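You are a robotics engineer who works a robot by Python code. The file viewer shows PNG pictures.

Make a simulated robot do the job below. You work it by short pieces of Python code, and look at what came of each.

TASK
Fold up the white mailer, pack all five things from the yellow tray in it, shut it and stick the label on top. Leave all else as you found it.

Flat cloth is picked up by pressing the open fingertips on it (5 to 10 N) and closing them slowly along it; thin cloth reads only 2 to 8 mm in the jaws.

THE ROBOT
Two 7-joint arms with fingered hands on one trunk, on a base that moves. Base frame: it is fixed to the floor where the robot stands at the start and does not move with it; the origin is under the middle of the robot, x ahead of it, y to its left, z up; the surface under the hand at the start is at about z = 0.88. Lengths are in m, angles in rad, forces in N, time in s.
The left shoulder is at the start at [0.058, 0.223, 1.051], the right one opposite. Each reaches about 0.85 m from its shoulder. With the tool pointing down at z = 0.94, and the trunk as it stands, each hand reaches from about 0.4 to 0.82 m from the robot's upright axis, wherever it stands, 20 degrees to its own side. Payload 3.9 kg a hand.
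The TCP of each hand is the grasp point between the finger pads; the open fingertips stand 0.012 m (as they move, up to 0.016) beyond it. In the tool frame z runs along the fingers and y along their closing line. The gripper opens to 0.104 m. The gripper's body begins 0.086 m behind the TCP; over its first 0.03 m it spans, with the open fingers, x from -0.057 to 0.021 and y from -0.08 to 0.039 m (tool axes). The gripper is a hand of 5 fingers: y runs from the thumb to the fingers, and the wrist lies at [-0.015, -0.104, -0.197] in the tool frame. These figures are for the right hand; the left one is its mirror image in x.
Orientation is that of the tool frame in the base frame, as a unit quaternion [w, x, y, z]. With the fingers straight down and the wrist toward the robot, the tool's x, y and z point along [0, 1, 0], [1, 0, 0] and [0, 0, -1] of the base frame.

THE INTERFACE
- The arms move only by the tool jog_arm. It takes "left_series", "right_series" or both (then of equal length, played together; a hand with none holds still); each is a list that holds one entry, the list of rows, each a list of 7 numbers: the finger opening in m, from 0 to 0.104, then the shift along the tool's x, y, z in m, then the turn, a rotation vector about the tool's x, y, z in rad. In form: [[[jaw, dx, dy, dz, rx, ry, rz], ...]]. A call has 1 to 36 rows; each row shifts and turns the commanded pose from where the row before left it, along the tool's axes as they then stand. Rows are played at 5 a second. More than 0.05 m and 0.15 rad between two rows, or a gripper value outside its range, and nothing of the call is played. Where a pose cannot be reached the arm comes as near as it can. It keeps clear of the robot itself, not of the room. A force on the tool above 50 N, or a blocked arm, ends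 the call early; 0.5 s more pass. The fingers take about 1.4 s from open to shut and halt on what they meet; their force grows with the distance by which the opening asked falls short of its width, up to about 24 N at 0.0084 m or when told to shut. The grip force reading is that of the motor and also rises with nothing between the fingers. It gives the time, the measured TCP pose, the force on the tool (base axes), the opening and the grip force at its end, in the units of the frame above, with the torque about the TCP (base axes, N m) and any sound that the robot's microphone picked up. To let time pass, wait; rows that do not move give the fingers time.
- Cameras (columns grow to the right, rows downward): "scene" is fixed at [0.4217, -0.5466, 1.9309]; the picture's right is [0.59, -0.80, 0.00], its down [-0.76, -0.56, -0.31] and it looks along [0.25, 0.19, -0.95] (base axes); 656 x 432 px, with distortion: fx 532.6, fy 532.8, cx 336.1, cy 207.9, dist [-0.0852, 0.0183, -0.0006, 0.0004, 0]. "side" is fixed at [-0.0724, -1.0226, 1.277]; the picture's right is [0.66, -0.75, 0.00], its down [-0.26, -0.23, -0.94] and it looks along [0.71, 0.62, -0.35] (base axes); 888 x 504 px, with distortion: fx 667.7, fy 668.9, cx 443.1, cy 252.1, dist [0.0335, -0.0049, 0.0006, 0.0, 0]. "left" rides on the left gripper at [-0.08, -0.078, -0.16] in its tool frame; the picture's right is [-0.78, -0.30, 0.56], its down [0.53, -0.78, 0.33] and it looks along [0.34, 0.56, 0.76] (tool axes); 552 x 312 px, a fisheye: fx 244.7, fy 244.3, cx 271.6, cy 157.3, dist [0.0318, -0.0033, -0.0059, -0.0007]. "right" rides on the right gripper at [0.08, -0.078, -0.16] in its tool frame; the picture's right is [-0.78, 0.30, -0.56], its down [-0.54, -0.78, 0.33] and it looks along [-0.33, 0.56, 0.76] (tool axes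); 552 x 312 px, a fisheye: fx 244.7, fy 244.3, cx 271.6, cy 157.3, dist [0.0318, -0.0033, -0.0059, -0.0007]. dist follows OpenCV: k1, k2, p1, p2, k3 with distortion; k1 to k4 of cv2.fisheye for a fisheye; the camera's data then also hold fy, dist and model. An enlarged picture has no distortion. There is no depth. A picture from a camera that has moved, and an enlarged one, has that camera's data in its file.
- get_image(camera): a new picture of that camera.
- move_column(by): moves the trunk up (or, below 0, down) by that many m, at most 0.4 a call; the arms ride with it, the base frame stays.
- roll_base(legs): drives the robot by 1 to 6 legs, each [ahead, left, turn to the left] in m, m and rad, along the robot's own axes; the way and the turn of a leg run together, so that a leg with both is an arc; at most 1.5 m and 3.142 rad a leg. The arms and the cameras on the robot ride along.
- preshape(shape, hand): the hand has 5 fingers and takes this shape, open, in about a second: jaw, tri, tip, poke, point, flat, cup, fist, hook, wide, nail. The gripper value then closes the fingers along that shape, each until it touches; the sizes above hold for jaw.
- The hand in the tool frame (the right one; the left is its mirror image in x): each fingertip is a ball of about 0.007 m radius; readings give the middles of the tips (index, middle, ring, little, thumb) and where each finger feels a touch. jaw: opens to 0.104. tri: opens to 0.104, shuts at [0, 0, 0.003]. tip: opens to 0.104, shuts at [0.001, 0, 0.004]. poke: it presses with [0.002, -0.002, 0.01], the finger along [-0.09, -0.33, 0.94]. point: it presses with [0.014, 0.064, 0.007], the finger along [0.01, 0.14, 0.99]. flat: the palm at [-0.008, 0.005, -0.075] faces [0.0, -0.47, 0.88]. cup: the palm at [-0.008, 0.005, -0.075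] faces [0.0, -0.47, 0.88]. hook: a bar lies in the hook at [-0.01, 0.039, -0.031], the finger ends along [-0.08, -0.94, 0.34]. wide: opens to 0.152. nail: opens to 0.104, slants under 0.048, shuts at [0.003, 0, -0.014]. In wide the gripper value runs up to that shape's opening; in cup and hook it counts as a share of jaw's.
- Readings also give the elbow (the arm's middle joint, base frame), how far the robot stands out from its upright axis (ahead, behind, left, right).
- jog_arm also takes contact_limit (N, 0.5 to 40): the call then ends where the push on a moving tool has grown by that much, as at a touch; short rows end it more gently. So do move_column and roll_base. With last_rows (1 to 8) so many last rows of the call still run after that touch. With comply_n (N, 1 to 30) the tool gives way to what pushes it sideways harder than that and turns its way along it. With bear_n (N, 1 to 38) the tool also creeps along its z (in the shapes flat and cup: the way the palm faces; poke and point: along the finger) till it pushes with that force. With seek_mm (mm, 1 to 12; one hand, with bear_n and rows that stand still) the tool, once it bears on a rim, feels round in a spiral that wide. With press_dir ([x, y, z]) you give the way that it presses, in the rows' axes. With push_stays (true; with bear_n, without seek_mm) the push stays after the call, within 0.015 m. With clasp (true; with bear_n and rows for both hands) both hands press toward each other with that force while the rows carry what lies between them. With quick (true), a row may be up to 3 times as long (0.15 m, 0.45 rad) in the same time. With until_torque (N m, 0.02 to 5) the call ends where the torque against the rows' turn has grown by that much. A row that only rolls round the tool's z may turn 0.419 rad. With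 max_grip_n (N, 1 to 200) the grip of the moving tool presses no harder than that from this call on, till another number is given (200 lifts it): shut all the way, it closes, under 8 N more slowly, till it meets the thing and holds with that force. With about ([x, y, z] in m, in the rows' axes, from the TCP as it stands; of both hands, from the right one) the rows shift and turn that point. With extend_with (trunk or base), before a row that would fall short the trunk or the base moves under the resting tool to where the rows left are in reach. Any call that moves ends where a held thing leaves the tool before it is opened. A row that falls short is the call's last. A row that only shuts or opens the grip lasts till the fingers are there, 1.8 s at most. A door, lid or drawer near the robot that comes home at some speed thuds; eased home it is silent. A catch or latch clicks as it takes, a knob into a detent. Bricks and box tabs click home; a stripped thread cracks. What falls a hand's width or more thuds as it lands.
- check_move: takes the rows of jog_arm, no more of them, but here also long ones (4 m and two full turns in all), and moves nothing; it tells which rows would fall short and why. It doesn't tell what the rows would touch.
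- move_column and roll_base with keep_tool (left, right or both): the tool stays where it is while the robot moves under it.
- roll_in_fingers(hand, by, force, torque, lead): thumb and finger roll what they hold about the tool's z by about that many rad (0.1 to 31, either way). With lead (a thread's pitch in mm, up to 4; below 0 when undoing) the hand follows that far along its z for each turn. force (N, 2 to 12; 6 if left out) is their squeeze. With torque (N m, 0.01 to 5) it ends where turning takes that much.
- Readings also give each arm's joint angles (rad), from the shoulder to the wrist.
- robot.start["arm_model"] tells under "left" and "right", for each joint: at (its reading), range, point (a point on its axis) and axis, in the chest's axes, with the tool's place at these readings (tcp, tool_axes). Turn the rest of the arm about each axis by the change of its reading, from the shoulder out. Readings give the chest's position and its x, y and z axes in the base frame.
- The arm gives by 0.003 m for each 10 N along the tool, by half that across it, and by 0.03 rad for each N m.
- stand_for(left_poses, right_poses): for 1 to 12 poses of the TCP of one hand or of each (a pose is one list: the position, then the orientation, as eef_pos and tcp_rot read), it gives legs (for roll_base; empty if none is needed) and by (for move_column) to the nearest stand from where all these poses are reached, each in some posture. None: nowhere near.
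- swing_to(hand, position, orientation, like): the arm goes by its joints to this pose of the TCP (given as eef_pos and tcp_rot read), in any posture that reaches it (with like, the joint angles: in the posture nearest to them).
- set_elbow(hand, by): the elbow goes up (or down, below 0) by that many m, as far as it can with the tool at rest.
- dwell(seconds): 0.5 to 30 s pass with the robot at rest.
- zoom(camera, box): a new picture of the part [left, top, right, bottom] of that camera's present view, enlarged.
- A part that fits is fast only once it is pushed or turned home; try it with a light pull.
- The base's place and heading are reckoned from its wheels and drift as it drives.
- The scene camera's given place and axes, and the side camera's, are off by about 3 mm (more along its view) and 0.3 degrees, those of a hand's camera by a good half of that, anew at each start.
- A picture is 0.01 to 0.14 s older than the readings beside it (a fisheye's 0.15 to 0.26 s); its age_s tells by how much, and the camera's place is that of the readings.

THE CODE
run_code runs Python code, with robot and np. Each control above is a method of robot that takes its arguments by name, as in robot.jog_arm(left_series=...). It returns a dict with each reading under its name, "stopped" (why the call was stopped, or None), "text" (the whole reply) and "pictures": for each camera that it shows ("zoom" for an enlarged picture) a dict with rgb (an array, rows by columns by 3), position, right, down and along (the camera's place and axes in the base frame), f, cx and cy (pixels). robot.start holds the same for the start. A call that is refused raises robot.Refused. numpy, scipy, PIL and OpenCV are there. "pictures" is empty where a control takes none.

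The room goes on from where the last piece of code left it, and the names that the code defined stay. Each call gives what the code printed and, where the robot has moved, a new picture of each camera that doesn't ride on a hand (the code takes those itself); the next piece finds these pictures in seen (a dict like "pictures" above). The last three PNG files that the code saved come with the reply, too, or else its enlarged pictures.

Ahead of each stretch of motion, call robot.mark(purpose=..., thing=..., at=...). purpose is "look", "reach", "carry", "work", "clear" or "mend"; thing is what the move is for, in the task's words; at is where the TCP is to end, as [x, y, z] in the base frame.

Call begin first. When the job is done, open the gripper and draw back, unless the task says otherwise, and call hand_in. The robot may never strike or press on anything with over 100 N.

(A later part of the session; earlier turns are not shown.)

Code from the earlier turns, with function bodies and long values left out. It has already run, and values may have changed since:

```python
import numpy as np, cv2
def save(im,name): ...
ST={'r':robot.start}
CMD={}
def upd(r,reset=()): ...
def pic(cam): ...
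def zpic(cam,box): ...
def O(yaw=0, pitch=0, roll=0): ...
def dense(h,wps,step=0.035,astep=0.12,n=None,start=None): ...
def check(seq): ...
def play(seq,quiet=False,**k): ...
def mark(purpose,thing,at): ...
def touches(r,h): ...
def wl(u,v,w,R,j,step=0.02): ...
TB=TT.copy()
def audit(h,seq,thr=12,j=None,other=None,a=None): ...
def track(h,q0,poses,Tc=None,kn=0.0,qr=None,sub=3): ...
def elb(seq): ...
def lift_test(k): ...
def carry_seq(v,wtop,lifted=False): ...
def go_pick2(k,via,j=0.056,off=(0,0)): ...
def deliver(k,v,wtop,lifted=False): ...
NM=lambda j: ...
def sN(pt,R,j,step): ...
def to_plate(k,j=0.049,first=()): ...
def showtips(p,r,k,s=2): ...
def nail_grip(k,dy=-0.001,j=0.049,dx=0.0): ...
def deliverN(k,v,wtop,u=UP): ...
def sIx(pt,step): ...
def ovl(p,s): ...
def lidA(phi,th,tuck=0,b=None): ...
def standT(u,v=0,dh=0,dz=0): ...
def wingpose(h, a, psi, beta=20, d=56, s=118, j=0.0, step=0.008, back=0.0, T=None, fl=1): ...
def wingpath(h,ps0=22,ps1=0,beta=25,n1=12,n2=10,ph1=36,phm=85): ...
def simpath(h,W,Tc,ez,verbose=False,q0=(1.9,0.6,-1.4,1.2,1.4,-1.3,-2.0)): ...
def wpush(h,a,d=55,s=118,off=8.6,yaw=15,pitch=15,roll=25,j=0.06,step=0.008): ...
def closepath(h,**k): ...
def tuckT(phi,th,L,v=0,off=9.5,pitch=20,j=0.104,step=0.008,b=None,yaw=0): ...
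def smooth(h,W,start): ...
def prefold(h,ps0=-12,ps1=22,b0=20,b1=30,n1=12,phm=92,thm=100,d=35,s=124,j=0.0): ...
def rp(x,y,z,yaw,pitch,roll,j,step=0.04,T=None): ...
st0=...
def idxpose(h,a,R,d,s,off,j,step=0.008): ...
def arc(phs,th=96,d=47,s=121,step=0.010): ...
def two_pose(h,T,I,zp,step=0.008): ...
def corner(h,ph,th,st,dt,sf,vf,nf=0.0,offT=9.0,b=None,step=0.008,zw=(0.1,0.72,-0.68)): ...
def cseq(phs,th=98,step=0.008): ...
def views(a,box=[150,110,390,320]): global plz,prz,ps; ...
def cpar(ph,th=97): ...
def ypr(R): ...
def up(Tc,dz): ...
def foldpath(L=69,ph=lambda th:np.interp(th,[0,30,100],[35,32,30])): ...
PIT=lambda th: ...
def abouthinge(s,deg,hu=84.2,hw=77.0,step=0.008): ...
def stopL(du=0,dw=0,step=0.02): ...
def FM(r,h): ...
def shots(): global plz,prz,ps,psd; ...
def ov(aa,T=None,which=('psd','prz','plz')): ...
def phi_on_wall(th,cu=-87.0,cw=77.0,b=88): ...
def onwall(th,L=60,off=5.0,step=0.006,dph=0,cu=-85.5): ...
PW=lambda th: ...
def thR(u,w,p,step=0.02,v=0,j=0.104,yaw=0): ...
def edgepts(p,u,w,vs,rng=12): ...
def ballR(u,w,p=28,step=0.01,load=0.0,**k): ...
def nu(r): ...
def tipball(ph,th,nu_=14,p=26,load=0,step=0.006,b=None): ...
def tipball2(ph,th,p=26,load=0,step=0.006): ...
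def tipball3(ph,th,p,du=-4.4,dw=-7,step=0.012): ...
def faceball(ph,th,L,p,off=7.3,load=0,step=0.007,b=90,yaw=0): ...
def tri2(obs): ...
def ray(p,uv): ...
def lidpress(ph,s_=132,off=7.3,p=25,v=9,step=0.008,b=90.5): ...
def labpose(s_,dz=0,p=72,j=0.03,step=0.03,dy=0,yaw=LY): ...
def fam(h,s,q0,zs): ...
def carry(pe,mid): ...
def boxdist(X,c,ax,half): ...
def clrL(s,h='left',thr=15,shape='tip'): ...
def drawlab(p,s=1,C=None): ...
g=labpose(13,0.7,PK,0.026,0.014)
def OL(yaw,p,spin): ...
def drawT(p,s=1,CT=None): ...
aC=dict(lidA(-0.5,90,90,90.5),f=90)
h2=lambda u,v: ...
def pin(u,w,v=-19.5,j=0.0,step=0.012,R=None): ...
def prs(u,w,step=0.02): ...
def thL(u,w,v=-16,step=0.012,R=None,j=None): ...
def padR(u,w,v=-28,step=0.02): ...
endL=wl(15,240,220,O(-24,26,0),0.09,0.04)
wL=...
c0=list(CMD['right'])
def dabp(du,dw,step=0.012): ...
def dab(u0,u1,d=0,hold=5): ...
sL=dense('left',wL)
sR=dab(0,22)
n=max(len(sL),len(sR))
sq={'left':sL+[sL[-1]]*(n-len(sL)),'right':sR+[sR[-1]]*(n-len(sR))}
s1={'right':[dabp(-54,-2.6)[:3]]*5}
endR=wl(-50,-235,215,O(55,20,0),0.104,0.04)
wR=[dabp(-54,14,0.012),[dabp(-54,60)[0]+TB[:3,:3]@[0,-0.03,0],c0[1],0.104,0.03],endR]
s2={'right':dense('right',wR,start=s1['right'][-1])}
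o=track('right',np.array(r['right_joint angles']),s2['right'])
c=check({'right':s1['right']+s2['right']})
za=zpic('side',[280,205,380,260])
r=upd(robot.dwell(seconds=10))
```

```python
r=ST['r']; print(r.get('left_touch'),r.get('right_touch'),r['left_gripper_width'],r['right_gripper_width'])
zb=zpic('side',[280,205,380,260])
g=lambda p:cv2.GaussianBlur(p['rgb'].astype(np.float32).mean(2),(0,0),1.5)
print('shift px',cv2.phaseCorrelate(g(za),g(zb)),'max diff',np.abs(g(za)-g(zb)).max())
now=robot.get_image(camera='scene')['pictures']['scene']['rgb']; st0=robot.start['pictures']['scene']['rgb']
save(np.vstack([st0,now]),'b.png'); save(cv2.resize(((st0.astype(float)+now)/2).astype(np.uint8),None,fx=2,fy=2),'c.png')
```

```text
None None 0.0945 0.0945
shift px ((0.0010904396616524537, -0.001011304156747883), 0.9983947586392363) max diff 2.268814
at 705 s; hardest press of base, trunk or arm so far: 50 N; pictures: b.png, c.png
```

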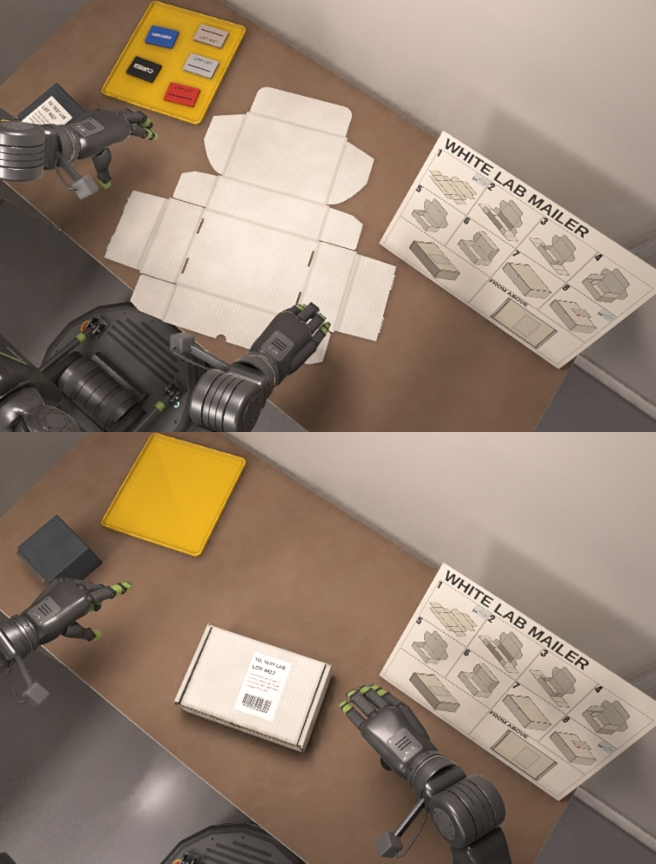

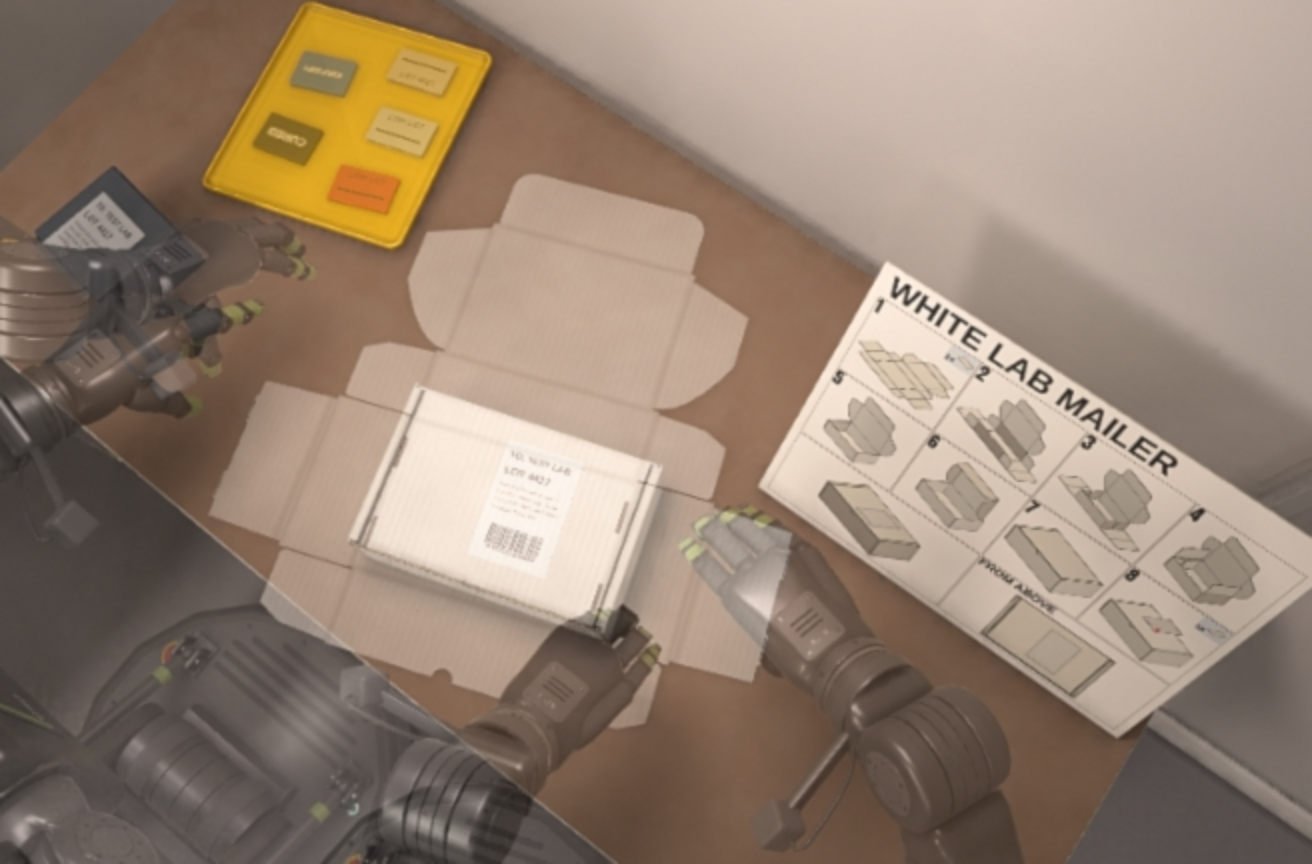

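Request:
hand_in()

```text
Handed in.
```

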